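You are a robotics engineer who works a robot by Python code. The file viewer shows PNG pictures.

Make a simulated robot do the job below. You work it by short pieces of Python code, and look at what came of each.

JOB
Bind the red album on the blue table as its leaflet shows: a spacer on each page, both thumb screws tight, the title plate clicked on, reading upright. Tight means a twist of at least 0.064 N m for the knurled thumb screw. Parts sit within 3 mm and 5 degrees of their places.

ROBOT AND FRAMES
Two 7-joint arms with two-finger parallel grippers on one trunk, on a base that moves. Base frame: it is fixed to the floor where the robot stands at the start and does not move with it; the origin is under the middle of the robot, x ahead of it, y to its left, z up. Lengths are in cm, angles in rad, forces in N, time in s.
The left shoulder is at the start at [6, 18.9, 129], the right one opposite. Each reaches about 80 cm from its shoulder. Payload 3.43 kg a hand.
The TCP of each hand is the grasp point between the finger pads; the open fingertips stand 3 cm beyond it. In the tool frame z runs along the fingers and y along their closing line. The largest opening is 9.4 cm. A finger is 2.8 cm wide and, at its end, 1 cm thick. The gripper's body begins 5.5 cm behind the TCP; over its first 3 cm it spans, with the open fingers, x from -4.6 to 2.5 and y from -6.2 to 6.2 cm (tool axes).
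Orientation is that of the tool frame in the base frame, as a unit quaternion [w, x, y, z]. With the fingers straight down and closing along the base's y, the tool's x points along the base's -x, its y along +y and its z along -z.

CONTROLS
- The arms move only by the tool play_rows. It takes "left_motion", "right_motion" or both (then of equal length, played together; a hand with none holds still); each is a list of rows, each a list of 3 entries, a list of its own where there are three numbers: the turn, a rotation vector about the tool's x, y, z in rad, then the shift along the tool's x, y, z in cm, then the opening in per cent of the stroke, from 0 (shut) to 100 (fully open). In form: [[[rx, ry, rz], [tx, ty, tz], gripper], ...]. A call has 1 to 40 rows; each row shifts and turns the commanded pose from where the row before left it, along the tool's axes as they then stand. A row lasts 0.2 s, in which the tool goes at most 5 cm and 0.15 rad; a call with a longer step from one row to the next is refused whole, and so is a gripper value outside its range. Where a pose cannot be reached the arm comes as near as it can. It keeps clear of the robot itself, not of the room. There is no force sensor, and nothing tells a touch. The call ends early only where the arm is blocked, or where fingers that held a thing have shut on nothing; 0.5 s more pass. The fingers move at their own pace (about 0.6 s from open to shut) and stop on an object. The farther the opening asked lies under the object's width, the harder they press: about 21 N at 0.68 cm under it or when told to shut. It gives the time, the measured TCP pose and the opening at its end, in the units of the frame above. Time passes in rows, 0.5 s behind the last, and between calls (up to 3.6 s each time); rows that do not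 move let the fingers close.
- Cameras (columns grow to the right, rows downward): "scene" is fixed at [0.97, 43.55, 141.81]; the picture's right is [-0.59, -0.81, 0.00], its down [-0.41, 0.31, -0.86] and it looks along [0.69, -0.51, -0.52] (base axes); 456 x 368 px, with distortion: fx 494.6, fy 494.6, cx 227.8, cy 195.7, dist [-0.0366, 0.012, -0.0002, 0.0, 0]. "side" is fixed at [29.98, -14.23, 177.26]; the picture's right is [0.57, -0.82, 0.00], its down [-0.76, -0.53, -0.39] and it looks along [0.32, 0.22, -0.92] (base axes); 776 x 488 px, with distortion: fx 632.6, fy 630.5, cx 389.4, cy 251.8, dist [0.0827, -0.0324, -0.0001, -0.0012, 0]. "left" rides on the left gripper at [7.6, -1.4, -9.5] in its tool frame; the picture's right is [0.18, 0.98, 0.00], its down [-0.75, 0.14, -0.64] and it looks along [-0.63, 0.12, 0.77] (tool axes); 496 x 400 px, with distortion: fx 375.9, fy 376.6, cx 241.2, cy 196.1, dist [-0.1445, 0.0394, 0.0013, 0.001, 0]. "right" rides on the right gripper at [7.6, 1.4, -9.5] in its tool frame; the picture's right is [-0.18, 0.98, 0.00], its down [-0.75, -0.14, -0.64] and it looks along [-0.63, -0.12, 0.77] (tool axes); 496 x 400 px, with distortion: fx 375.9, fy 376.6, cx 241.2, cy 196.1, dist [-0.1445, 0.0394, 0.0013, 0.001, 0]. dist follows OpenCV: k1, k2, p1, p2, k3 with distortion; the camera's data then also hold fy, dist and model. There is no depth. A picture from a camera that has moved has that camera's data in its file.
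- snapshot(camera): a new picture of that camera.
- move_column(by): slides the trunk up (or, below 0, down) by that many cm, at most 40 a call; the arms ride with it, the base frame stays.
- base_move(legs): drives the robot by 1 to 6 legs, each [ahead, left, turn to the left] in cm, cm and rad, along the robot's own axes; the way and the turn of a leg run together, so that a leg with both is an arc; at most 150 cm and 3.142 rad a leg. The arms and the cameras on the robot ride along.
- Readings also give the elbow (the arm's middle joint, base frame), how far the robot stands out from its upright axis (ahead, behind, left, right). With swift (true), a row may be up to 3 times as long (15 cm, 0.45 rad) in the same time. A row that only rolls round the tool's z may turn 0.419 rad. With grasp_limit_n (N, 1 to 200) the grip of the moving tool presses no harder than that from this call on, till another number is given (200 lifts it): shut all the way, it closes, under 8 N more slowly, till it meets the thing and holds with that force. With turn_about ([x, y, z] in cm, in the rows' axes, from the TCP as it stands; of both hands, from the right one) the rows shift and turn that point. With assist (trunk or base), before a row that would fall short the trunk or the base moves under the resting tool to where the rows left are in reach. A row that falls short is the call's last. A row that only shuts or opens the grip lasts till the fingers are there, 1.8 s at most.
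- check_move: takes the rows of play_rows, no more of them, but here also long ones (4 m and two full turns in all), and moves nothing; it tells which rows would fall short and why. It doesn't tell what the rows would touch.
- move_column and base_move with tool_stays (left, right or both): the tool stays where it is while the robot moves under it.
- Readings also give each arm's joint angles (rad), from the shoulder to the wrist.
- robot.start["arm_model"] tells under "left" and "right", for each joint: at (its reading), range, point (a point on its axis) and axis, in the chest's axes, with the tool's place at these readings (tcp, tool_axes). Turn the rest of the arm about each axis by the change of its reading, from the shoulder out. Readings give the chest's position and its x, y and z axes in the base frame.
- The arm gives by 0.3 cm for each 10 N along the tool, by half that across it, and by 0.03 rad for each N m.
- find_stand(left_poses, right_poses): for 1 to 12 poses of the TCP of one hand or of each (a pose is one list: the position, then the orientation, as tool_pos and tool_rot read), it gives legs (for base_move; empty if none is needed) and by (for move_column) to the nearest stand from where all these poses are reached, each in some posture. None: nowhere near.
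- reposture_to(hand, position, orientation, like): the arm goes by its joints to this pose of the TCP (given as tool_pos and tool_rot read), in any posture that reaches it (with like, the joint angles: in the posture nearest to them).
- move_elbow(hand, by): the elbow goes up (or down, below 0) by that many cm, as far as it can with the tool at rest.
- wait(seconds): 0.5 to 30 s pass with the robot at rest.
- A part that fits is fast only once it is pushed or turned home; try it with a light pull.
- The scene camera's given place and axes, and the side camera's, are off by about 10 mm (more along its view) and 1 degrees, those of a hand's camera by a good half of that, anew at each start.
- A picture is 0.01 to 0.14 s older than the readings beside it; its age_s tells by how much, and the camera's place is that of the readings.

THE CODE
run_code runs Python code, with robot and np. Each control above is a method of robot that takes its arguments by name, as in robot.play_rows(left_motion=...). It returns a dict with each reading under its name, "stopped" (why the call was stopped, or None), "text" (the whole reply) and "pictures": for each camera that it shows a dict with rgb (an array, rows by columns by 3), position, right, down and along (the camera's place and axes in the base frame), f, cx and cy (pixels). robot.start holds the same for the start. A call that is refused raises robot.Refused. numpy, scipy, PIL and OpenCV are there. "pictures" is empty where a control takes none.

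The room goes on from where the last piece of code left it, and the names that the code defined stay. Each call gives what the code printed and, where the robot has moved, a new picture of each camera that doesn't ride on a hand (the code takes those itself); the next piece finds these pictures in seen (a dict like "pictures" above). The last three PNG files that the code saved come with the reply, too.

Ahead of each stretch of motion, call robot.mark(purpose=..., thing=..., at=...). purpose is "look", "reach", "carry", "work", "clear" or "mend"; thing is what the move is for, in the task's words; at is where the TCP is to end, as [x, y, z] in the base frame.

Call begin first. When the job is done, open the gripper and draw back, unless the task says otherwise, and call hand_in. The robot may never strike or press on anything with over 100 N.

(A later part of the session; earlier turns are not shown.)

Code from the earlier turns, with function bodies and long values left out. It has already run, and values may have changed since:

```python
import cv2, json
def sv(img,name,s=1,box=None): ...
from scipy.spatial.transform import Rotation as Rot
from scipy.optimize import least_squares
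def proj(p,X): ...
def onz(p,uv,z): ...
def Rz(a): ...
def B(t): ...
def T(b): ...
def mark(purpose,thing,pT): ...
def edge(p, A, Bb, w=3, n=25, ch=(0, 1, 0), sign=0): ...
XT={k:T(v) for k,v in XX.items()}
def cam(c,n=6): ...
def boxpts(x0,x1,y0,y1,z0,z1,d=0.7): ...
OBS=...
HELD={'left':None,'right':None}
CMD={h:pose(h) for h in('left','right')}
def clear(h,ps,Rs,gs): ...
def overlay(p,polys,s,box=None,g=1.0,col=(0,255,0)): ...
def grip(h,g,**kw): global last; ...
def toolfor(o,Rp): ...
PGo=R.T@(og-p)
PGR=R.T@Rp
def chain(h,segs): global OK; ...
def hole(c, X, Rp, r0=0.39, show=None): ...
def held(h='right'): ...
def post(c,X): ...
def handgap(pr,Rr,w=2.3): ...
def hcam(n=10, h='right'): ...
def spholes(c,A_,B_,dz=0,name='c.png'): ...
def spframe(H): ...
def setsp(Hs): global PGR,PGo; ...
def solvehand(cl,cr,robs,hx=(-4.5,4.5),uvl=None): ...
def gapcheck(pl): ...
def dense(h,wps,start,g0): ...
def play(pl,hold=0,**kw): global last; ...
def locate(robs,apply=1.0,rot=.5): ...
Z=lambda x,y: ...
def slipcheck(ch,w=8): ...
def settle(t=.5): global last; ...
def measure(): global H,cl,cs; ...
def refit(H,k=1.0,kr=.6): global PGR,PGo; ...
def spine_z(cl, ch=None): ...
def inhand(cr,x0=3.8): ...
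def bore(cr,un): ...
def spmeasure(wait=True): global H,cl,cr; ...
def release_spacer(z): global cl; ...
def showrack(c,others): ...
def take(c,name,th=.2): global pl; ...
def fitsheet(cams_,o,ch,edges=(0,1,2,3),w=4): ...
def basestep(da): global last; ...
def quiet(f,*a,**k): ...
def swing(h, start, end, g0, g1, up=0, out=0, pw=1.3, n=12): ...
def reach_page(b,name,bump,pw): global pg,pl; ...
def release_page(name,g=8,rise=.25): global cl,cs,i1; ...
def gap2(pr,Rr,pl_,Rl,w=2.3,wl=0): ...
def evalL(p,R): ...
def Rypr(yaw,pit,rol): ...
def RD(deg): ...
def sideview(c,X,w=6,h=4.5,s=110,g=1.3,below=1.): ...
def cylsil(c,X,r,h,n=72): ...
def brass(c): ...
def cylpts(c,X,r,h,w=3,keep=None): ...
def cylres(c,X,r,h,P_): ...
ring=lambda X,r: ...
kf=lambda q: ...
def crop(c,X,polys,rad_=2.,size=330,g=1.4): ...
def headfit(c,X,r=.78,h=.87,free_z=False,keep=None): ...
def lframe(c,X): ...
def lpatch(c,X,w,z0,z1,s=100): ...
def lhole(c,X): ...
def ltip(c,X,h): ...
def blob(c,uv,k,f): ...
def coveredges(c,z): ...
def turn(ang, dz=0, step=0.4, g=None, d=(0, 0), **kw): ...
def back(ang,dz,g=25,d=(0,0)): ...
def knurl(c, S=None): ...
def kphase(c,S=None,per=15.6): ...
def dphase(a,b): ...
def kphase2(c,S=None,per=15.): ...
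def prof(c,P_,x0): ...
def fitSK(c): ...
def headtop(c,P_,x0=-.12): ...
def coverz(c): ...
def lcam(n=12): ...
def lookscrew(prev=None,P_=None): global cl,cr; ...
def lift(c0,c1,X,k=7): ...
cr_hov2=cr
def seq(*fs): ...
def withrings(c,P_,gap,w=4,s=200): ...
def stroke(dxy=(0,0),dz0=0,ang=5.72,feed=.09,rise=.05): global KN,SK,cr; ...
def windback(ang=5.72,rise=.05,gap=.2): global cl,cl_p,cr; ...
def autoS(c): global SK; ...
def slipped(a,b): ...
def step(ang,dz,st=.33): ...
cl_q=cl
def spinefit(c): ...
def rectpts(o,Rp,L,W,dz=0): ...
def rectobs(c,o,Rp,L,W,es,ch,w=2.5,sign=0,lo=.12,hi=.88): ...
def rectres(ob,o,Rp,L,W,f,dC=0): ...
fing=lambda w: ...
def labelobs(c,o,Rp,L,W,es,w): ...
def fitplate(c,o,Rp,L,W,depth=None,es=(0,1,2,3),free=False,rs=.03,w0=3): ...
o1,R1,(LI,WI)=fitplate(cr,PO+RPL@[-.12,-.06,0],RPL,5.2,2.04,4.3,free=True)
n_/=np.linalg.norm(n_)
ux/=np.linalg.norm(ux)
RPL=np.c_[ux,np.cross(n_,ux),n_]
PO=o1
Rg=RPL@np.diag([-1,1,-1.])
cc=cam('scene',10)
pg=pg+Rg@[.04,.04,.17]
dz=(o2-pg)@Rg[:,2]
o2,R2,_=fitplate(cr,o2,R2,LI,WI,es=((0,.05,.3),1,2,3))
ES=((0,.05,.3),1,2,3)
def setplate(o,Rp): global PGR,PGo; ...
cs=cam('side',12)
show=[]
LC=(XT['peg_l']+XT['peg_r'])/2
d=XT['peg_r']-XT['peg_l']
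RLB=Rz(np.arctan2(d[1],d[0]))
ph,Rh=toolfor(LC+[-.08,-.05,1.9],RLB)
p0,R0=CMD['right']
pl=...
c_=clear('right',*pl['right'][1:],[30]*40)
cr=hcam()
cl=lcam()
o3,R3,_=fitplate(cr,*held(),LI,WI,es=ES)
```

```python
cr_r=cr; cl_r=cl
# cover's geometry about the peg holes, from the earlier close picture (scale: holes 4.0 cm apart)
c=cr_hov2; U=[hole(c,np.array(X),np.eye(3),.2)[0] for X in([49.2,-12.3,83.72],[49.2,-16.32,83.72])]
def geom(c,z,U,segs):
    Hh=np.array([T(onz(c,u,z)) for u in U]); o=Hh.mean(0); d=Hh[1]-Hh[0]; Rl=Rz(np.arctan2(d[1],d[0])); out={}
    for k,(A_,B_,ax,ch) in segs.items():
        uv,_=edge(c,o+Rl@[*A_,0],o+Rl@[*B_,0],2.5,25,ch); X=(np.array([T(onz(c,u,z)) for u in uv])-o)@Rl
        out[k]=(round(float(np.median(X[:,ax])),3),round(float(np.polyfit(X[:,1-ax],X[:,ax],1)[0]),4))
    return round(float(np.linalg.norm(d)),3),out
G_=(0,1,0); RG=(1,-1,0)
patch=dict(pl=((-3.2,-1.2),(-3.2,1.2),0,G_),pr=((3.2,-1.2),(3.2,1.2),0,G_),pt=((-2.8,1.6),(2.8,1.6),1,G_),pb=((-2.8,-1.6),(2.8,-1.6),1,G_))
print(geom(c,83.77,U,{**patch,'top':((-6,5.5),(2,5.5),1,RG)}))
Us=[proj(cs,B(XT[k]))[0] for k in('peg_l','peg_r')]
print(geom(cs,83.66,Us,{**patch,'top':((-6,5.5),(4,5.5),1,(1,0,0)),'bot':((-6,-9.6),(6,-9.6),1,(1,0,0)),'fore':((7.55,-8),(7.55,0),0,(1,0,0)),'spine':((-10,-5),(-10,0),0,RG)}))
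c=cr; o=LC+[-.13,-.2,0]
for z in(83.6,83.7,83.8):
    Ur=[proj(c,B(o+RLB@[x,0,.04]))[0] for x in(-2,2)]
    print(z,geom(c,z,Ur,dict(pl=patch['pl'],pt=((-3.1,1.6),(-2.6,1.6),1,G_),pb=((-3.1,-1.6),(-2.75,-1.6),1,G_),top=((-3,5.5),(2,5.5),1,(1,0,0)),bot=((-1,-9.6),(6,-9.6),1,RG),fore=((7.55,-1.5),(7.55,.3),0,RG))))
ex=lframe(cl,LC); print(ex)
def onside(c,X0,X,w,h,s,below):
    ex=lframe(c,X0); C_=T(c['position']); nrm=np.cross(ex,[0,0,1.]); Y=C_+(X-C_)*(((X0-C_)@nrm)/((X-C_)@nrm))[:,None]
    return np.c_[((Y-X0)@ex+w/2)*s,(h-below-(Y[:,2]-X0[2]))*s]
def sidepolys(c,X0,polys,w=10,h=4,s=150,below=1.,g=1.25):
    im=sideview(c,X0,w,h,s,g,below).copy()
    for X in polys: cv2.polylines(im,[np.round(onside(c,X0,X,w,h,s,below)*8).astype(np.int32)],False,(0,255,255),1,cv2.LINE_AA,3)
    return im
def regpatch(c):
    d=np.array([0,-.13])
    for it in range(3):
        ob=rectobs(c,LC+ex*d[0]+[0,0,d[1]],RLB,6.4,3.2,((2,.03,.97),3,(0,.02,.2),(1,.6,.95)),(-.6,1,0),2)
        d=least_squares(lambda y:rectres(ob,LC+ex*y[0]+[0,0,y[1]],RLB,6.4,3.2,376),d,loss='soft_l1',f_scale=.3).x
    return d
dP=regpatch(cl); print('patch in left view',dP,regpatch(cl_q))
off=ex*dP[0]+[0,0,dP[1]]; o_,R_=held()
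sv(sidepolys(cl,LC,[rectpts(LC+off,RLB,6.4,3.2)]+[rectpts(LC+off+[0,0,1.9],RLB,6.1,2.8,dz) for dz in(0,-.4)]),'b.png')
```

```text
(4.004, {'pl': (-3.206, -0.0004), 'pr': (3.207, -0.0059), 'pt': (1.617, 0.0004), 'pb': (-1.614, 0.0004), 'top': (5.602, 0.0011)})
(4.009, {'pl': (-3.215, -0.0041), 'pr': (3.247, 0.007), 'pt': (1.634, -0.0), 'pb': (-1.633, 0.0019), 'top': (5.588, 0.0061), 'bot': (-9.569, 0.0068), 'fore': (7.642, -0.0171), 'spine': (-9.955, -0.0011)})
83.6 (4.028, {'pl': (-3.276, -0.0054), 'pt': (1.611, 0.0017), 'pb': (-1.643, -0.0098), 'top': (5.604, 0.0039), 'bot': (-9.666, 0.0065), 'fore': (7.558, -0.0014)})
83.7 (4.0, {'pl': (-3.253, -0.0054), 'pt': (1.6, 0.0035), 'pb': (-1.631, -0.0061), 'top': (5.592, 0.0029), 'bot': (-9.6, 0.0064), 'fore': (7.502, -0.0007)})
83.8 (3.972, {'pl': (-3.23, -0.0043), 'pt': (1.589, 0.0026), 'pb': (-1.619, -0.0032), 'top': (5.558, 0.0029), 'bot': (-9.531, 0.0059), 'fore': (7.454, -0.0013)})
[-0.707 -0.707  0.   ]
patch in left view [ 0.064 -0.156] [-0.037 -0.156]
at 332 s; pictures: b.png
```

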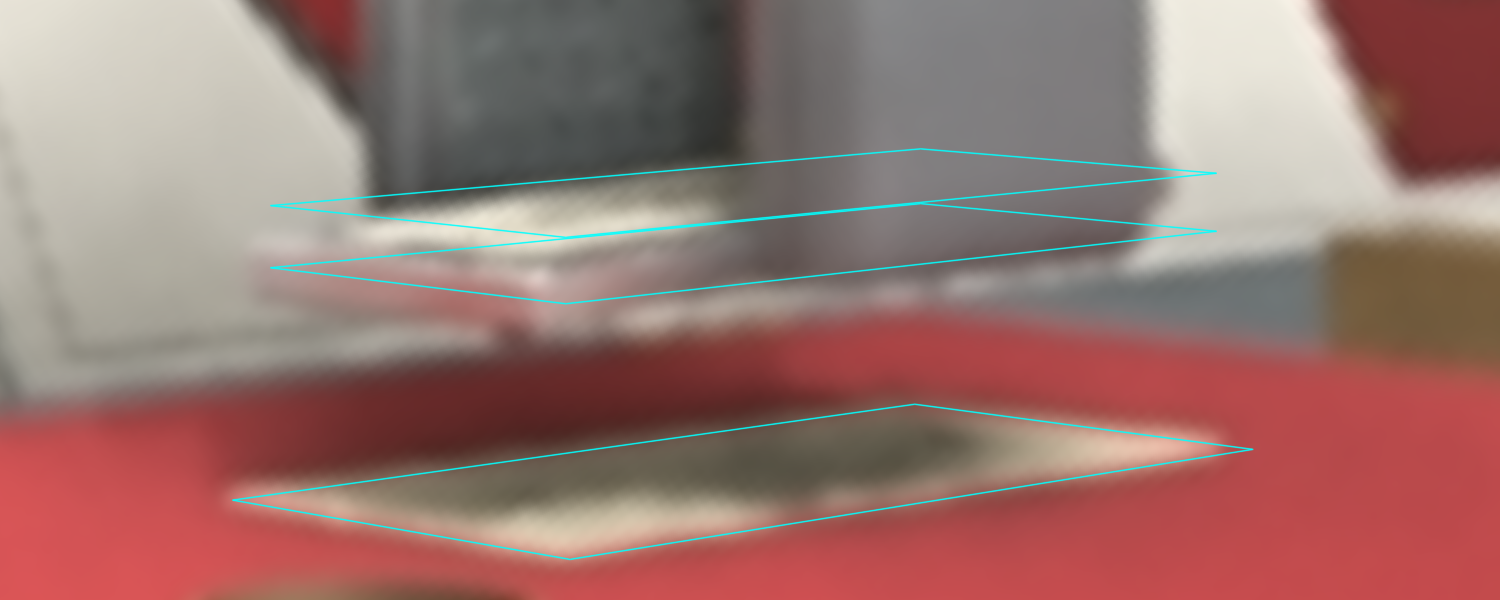

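```python
p,R=CMD['right']; p1=p+[-.06,-.045,-.8]; R1=Rz(.004)@R
pl=chain('right',[([(p1,R1,0)],dict(n=3))]); assert OK; play(pl)
dP=regpatch(cl_q); off=ex*dP[0]+[0,0,dP[1]]
def lookplate(h):
    global cr,cl,o3,R3
    cr=hcam(); cl=lcam(); o3,R3,_=fitplate(cr,*held(),LI,WI,es=ES,rs=.01)
    sv(overlay(cr,[rectpts(o3-[0,0,h],RLB@Rz(.004),6.4,3.2)],9,(185,25,300,125),1.1,(255,0,255)),'a.png')
    sv(np.vstack([sidepolys(cl,LC,[rectpts(LC+off,RLB,6.4,3.2)]+[rectpts(LC+off+[0,0,h],RLB,6.0,2.8,dz) for dz in(0,-.4)],h=3),sideview(cl,LC,10,3,150,1.4,1.)]),'b.png')
    z=o3[2]-h; Ur=[proj(cr,B(o3+RLB@Rz(.004)@[x,0,-h]))[0] for x in(-2,2)]
    print(geom(cr,z,Ur,dict(pl=patch['pl'],top=((-3,5.55),(2,5.55),1,(1,0,0)),bot=((-1,-9.55),(6,-9.55),1,RG),fore=((7.5,-1.5),(7.5,.3),0,RG))))
lookplate(.85)
```

```text
right 3 rows; near: {('album', 'fing'): (0.74, 3), ('album', 'held'): (0.29, 3)}
every row is in reach
right at [ 49.473 -14.234  87.37 ] err [ 0.285  0.169 -0.11 ] roterr [-0.008 -0.002 -0.004] grip 2.68 q [0.108, 0.869, 0.579, 1.098, -0.026, 0.6, 2.199] chest z 119.68
plate in tool [0.157 0.006 2.69 ] turn [0.006 0.    0.001] size [5.403 2.04 ] res 0.10263395388775527
(4.0, {'pl': (-3.274, -0.0029), 'top': (5.529, 0.0023), 'bot': (-9.428, 0.0061), 'fore': (7.326, 0.0019)})
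at 333 s; pictures: scene, side, a.png, b.png
```

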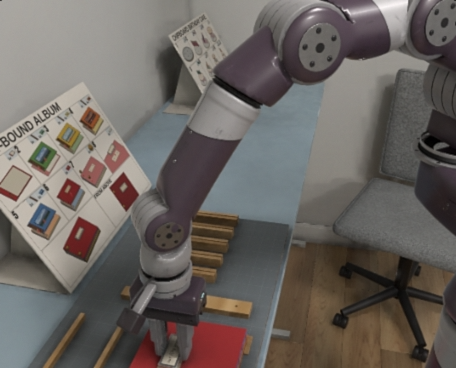

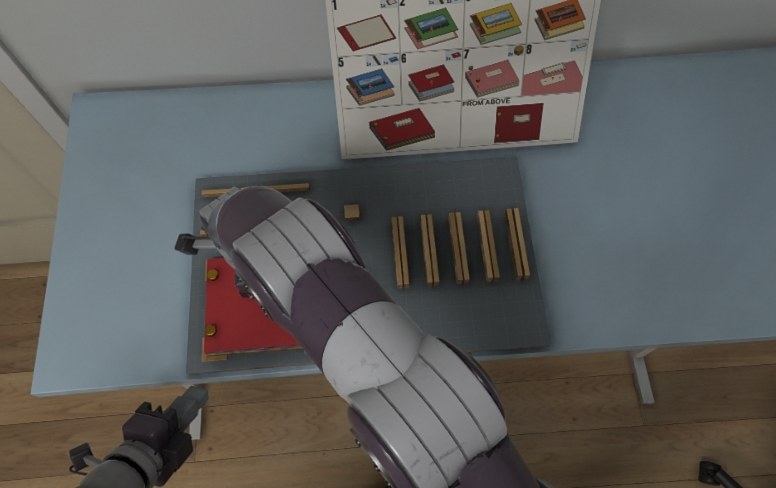

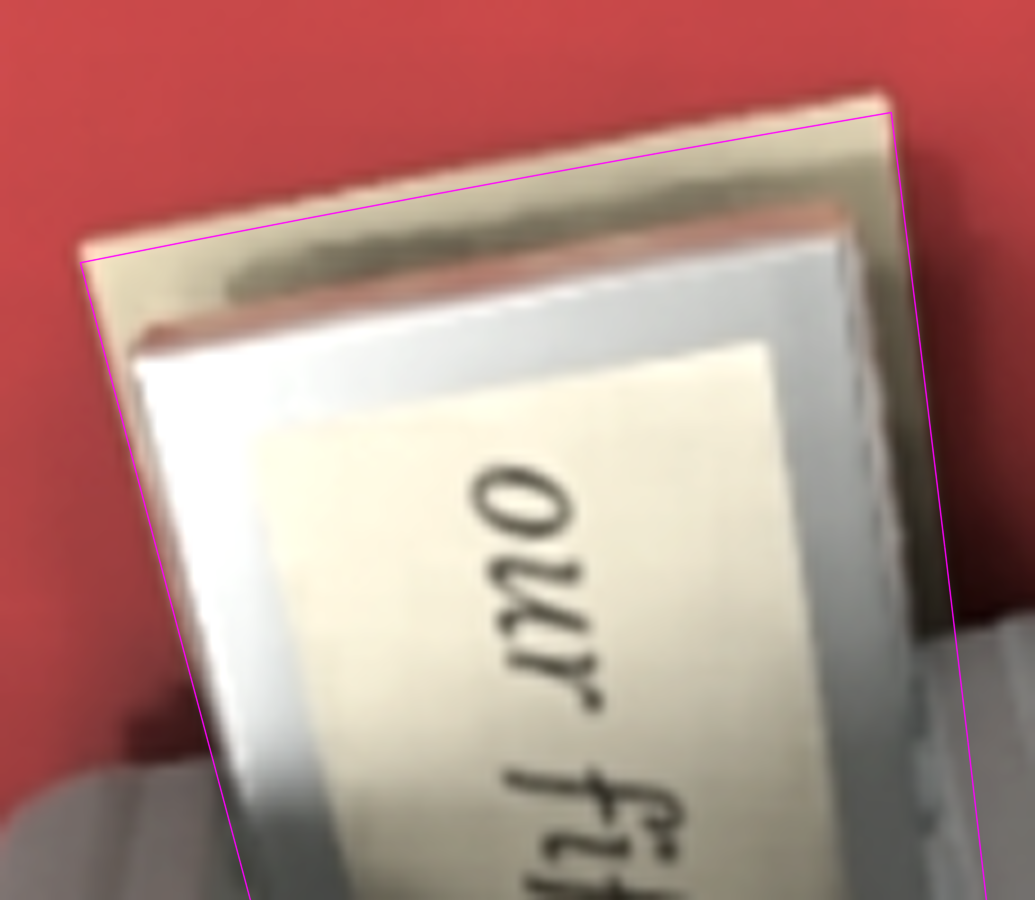

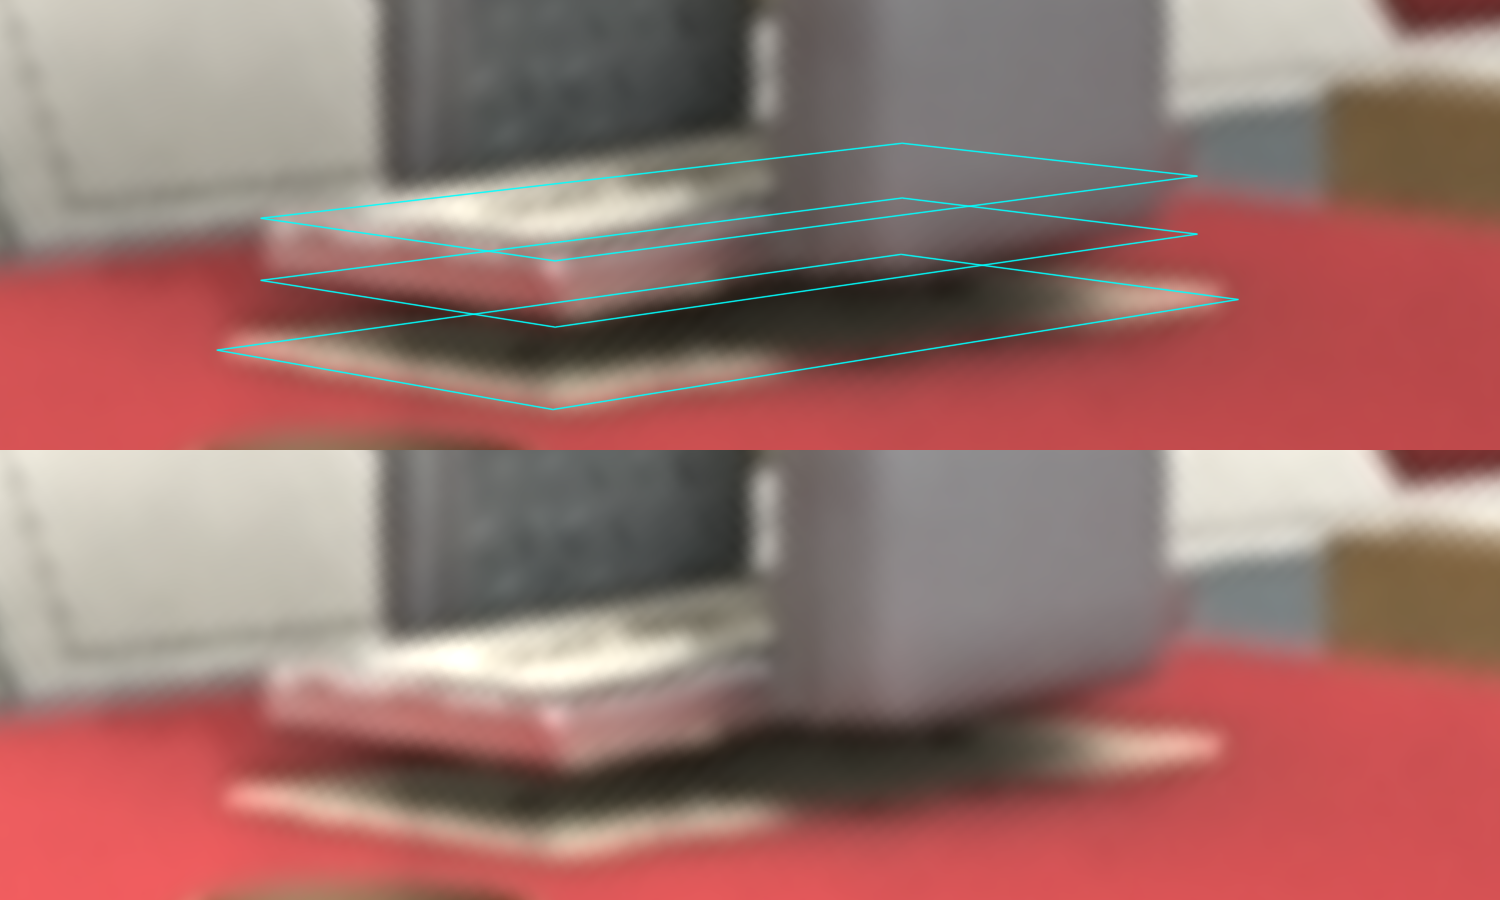

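```python
p,R=CMD['right']; p1=p+[-.005,.025,-.42]
pl=chain('right',[([(p1,R,0)],dict(n=4,ease=False))]); assert OK; play(pl); lookplate(.43)
```

```text
right 4 rows; near: {('album', 'fing'): (0.32, 4), ('album', 'held'): (-0.13, 4)}
every row is in reach
right at [ 49.441 -14.273  86.93 ] err [ 0.258  0.105 -0.13 ] roterr [-0.006 -0.001 -0.004] grip 2.68 q [0.108, 0.883, 0.578, 1.087, -0.026, 0.599, 2.197] chest z 119.68
plate in tool [0.156 0.005 2.694] turn [0.006 0.    0.001] size [5.403 2.04 ] res 0.10274338638654398
(4.0, {'pl': (-3.27, -0.0051), 'top': (5.473, 0.0052), 'bot': (-9.455, 0.0088), 'fore': (7.326, -0.0028)})
at 334 s; pictures: scene, side, a.png, b.png
```

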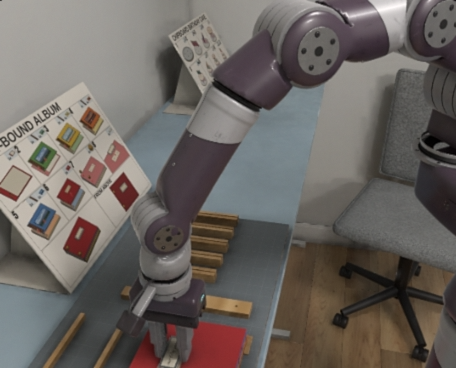

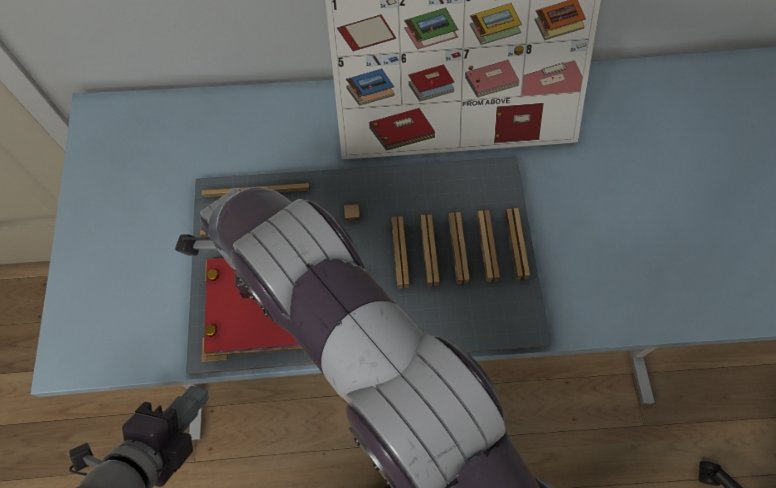

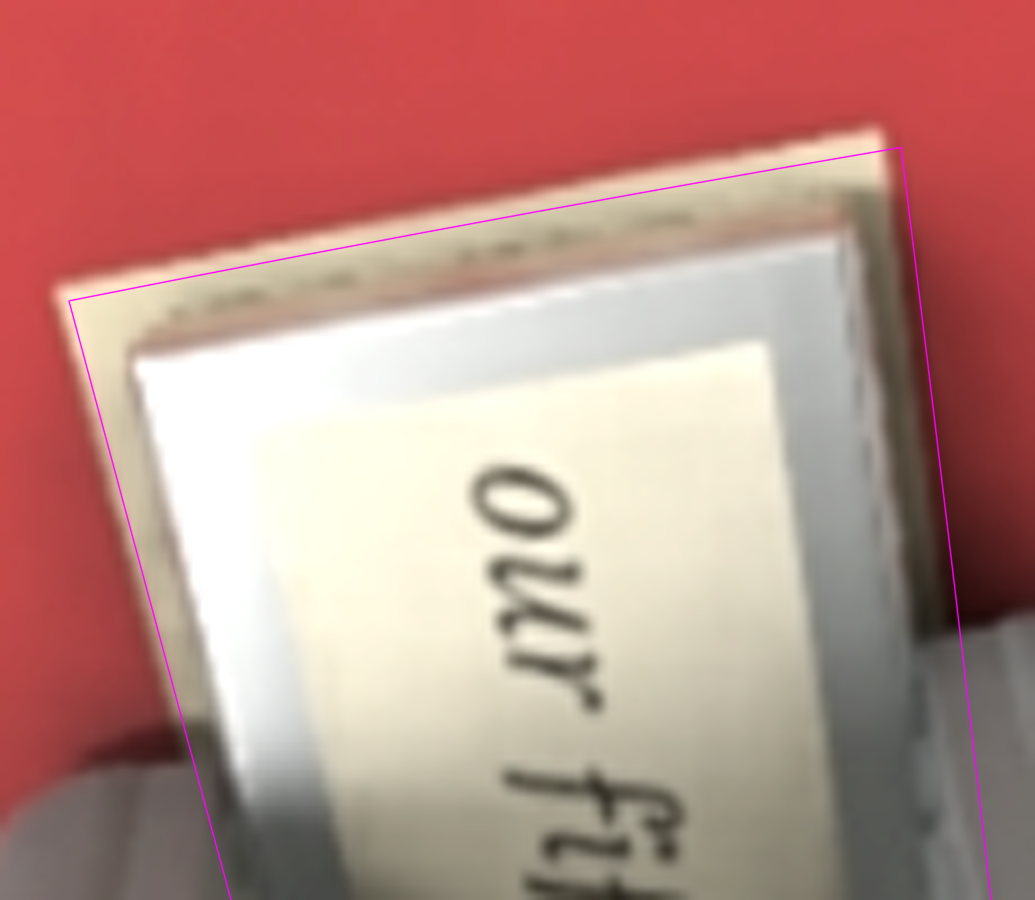

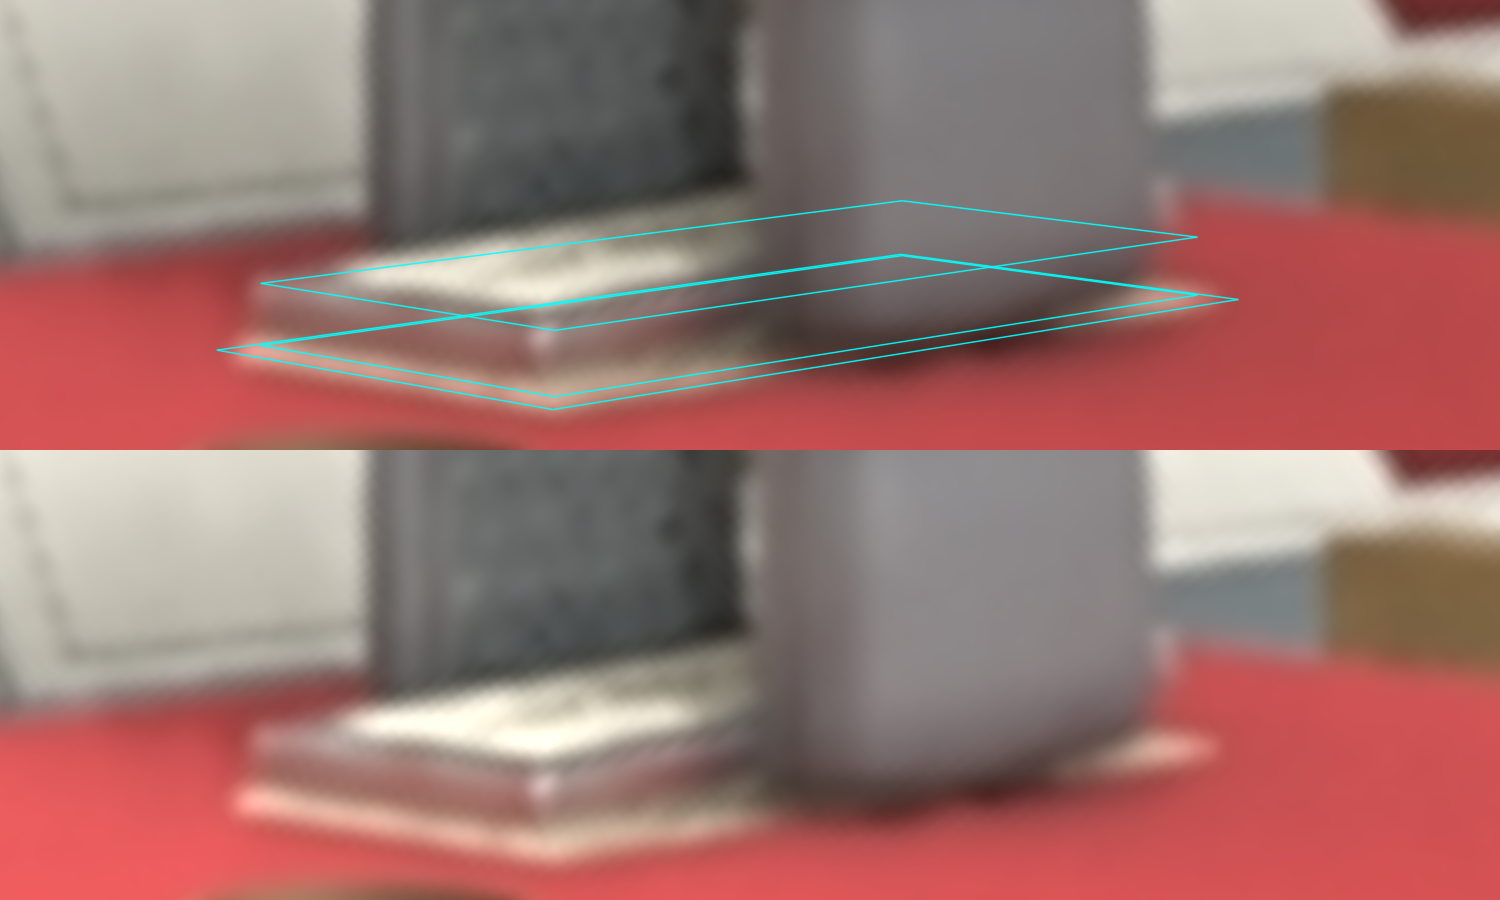

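```python
p,R=CMD['right']; pseat=p+[-.04,.01,0]; p1=pseat+[0,0,-.6]; cl_s=cl
mark('work','title plate',p1); pl=chain('right',[([(p1,R,0)],dict(n=4,ease=False))]); assert OK; play(pl); lookplate(.35)
```

```text
right 4 rows; near: {('album', 'fing'): (-0.28, 4), ('table', 'held'): (1.94, 4), ('album', 'held'): (-0.73, 4), ('table', 'fing'): (2.39, 4)}
every row is in reach
right at [ 49.325 -14.32   86.79 ] err [0.182 0.048 0.33 ] roterr [ 0.001 -0.002 -0.002] grip 2.68 q [0.112, 0.892, 0.578, 1.082, -0.016, 0.592, 2.187] chest z 119.68
plate in tool [0.125 0.002 2.691] turn [0.008 0.023 0.001] size [5.403 2.04 ] res 0.09787357911300455
(4.0, {'pl': (-3.266, -0.0071), 'top': (5.538, 0.0092), 'bot': (-9.575, 0.0041), 'fore': (7.5, -0.0059)})
at 335 s; pictures: scene, side, a.png, b.png
```

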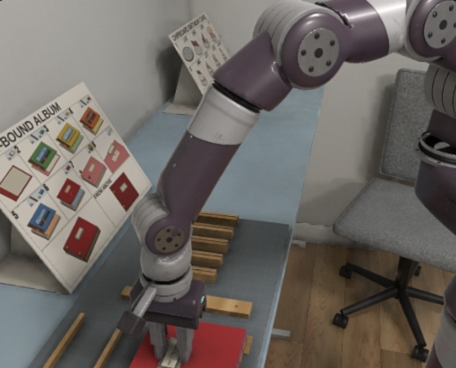

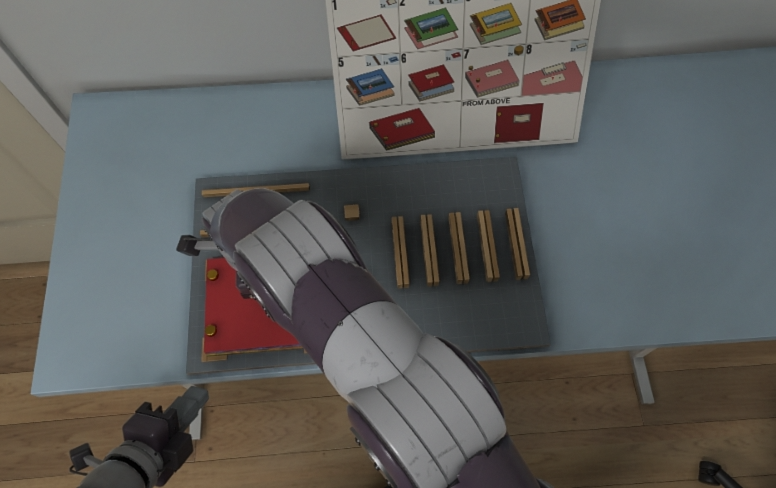

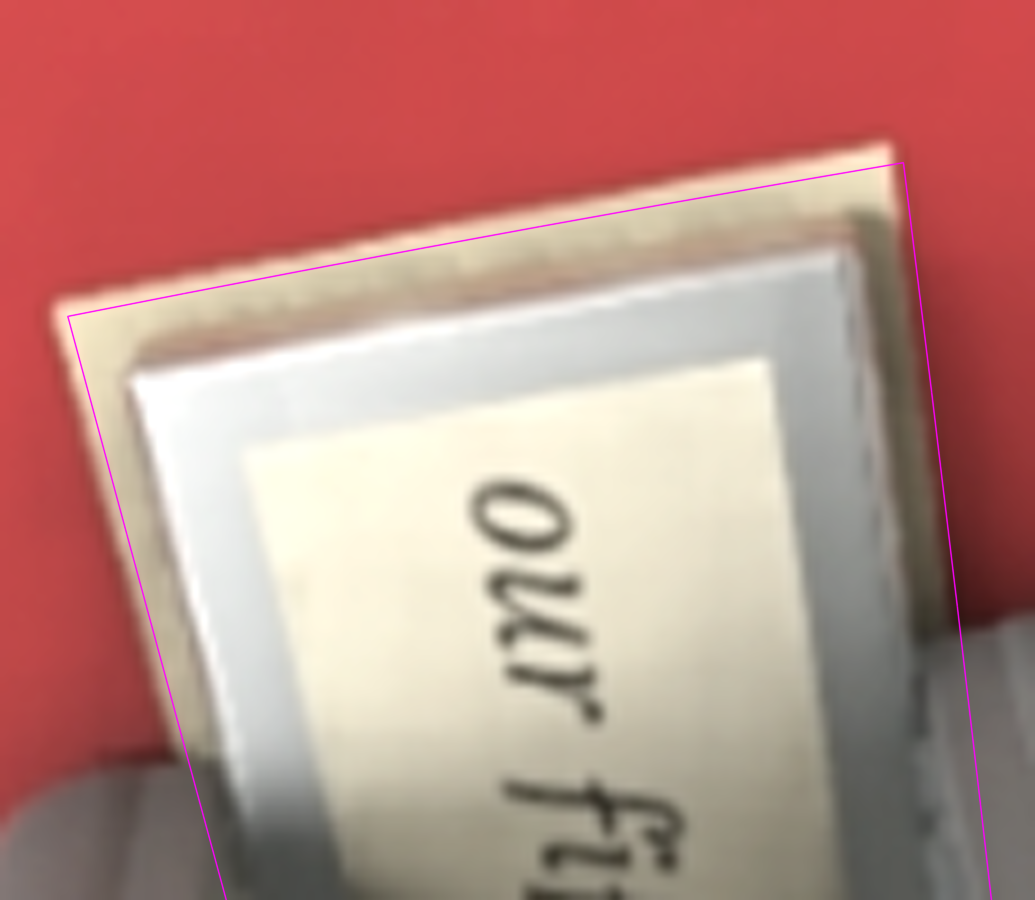

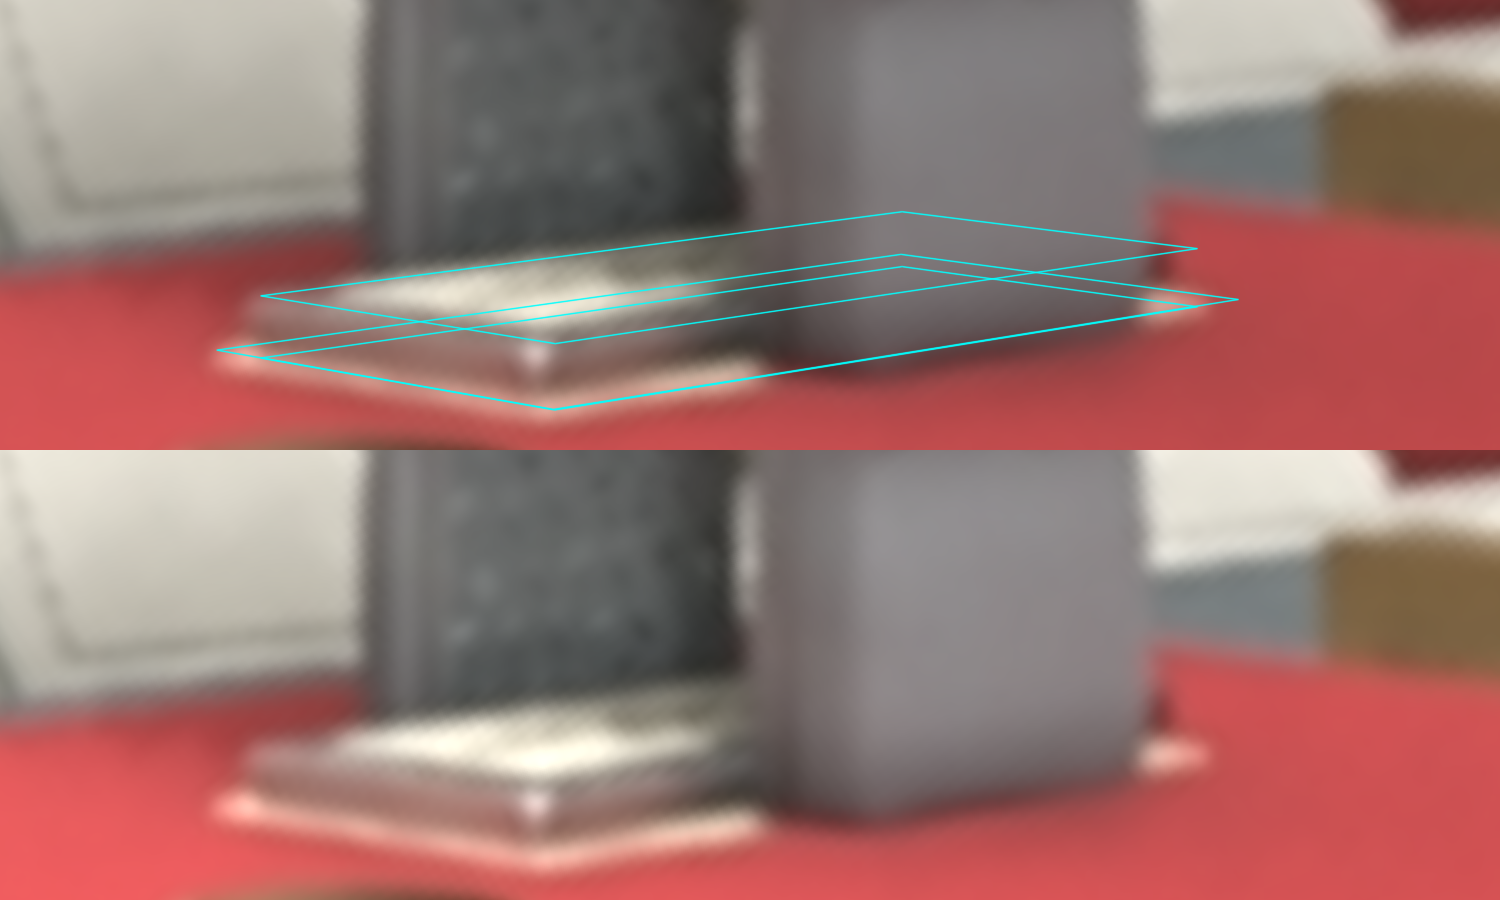

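```python
cl_t=cl; p1=pseat+[0,0,.22]
pl=chain('right',[([(p1,R,0)],dict(n=4,ease=False))]); assert OK; play(pl); lookplate(.35)
print('album rose',lift(cl_s,cl,[42.83,-5.28,84.2],8),lift(cl_s,cl,[39.75,-4.2,83.1]),lift(cl_s,cl,[51.83,-5.28,83.9],6),'jig',lift(cl_s,cl,[38.86,-3.38,81.2],4))
sv(np.vstack([sideview(c,LC,20,7,70,1.4,5) for c in(cl_t,cl)]),'c.png')
```

```text
right 4 rows; near: {('table', 'fing'): (2.5, 1), ('album', 'fing'): (-0.17, 1), ('table', 'held'): (2.04, 1), ('album', 'held'): (-0.63, 1)}
every row is in reach
right at [ 49.327 -14.27   87.14 ] err [ 0.184  0.098 -0.14 ] roterr [-0.006 -0.001 -0.004] grip 2.68 q [0.108, 0.88, 0.576, 1.089, -0.028, 0.602, 2.197] chest z 119.73
plate in tool [0.127 0.002 2.684] turn [0.007 0.027 0.002] size [5.403 2.04 ] res 0.09959749878311551
(4.0, {'pl': (-3.172, 0.0001), 'top': (5.454, -0.0034), 'bot': (-9.563, -0.0286), 'fore': (7.302, 0.0011)})
album rose (None, 0) (0.006, 0.999) (0.008, 1.0) jig (0.013, 1.0)
at 336 s; pictures: scene, side, a.png, b.png, c.png
```

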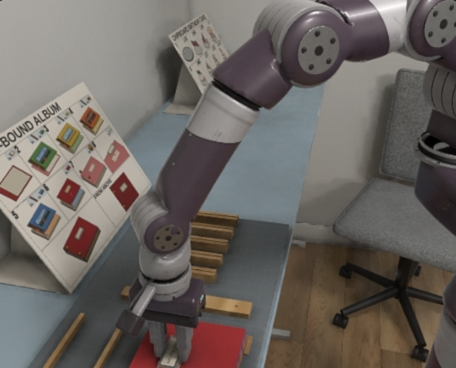

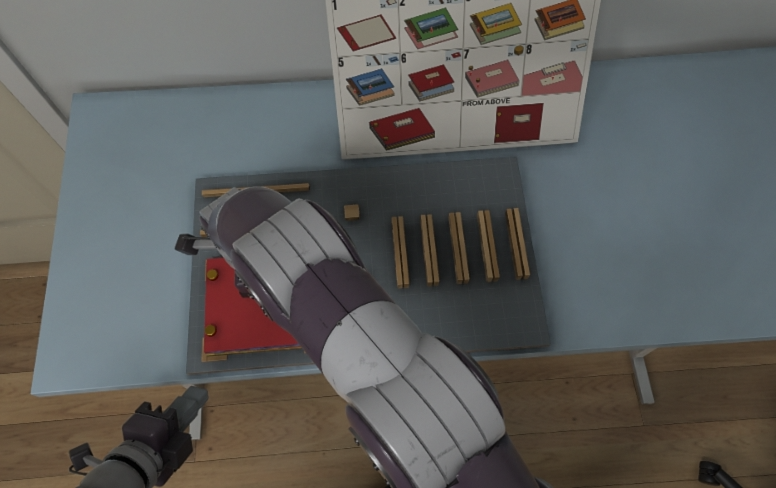

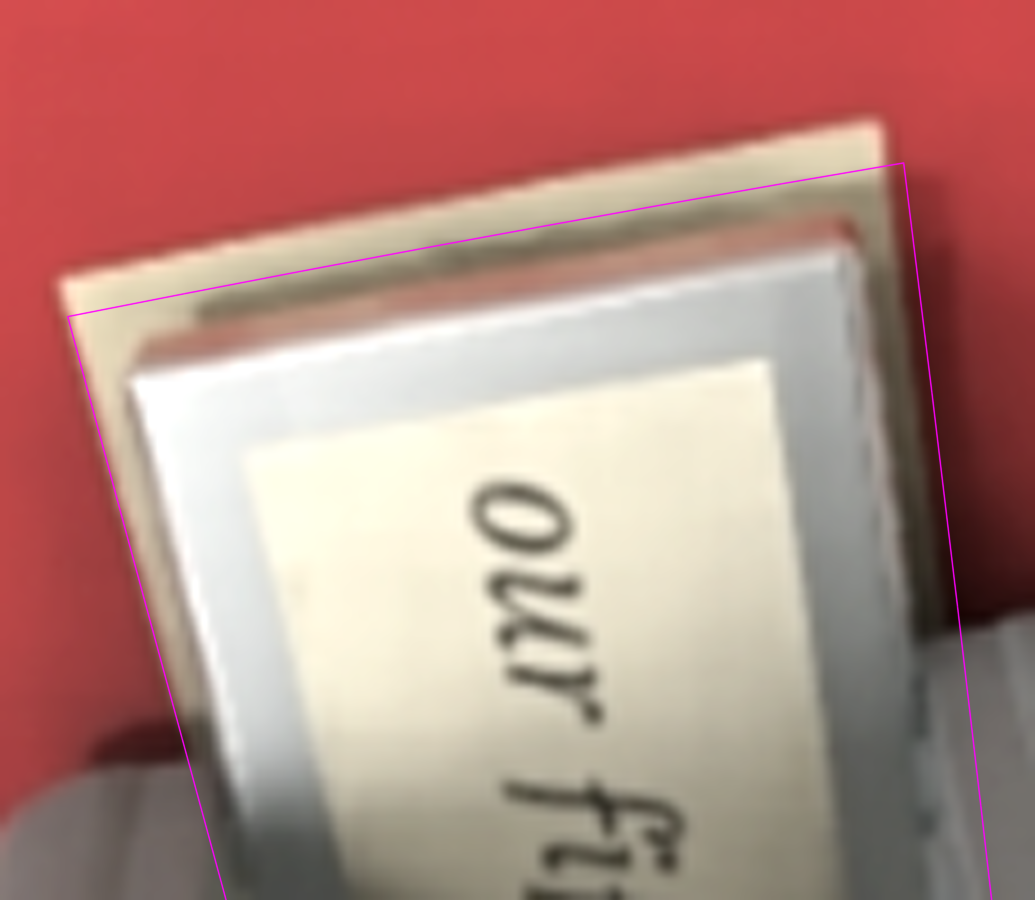

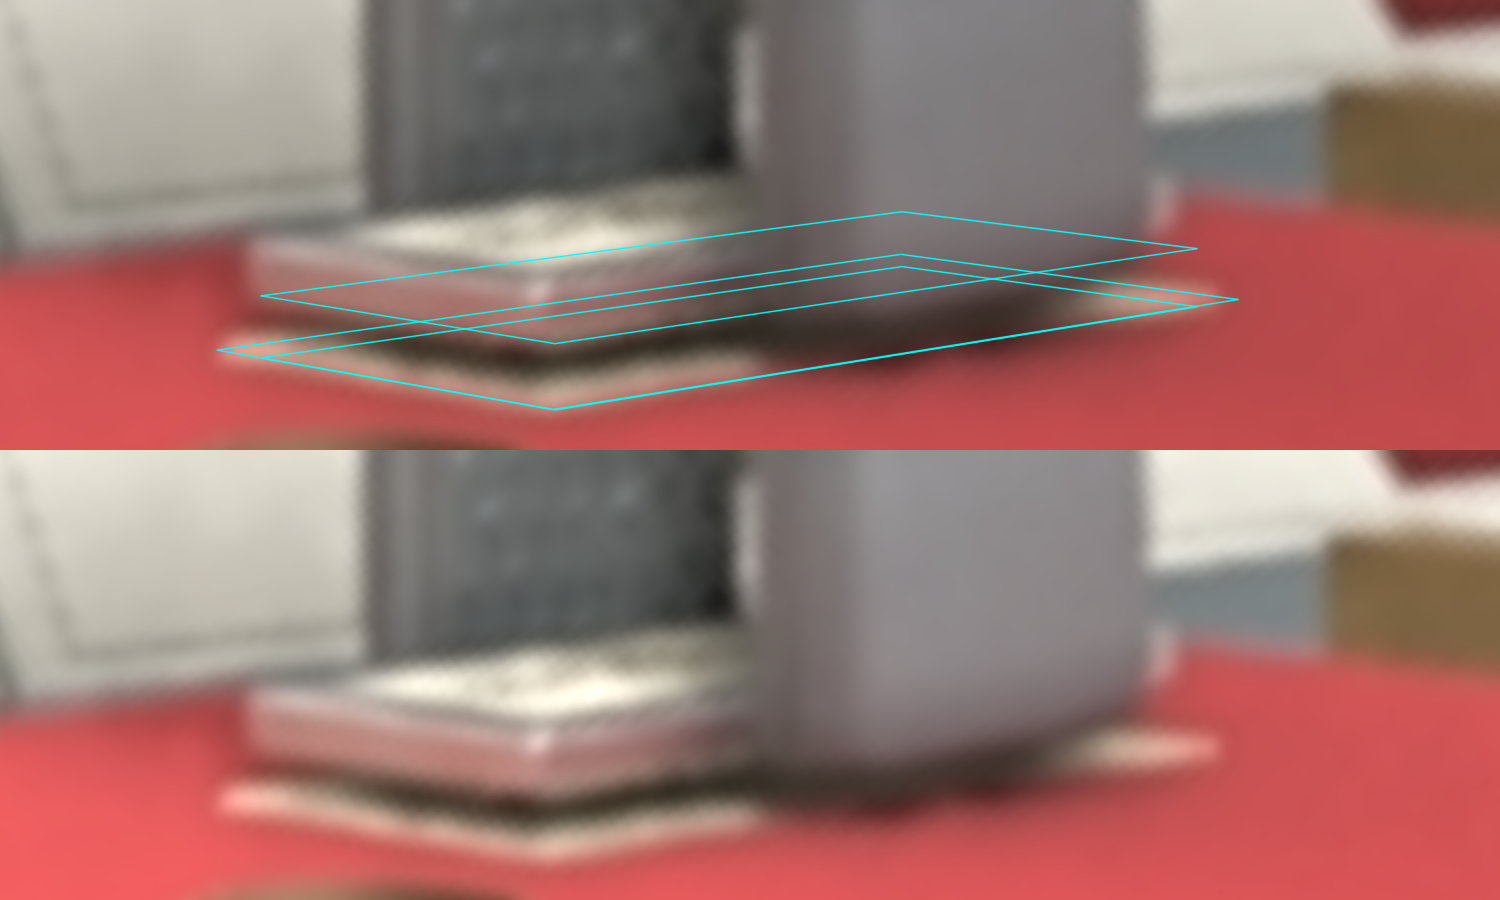

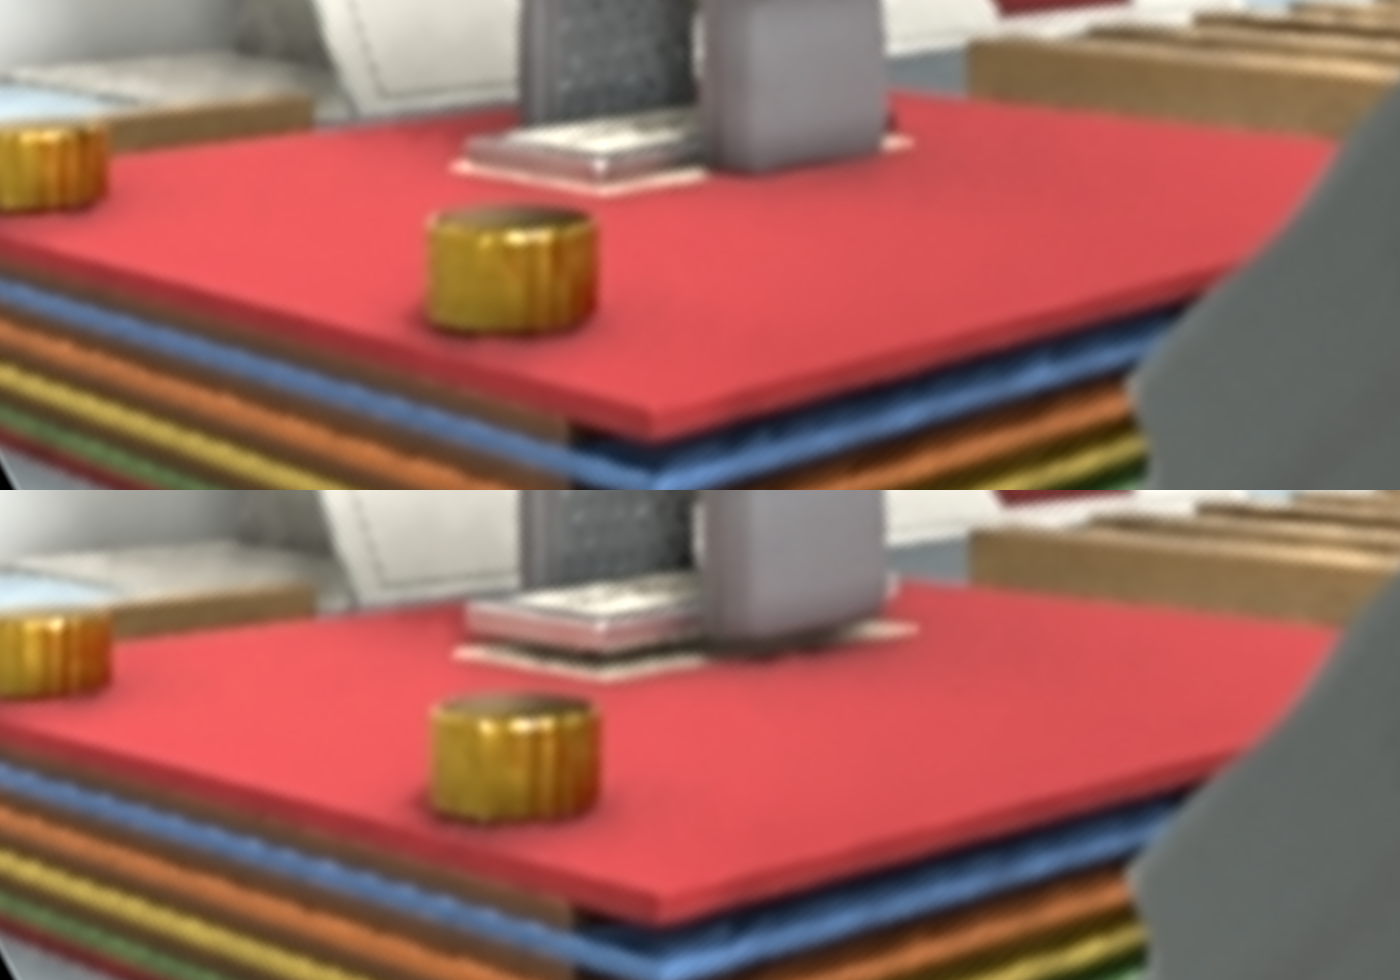

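```python
setplate(o3,R3); pseat=pseat+[-.03,0,0]
mark('mend','title plate',pseat)
pl=chain('right',[([(pseat+[0,0,1.6],R,0)],dict(n=3)),([(pseat+[0,0,.42],R,0)],dict(n=3))]); assert OK; play(pl); lookplate(.85)
```

```text
right 6 rows; near: {('album', 'fing'): (0.73, 1), ('album', 'held'): (0.25, 1)}
every row is in reach
right at [ 49.303 -14.173  87.35 ] err [ 0.19   0.195 -0.13 ] roterr [-0.006 -0.001 -0.004] grip 2.68 q [0.108, 0.874, 0.576, 1.094, -0.026, 0.602, 2.199] chest z 119.73
plate in tool [0.136 0.005 2.668] turn [0.01  0.029 0.001] size [5.403 2.04 ] res 0.09803525266837909
(4.0, {'pl': (-3.289, 0.0007), 'top': (5.538, 0.0077), 'bot': (-9.401, 0.006), 'fore': (7.303, 0.0011)})
at 338 s; pictures: scene, side, a.png, b.png
```

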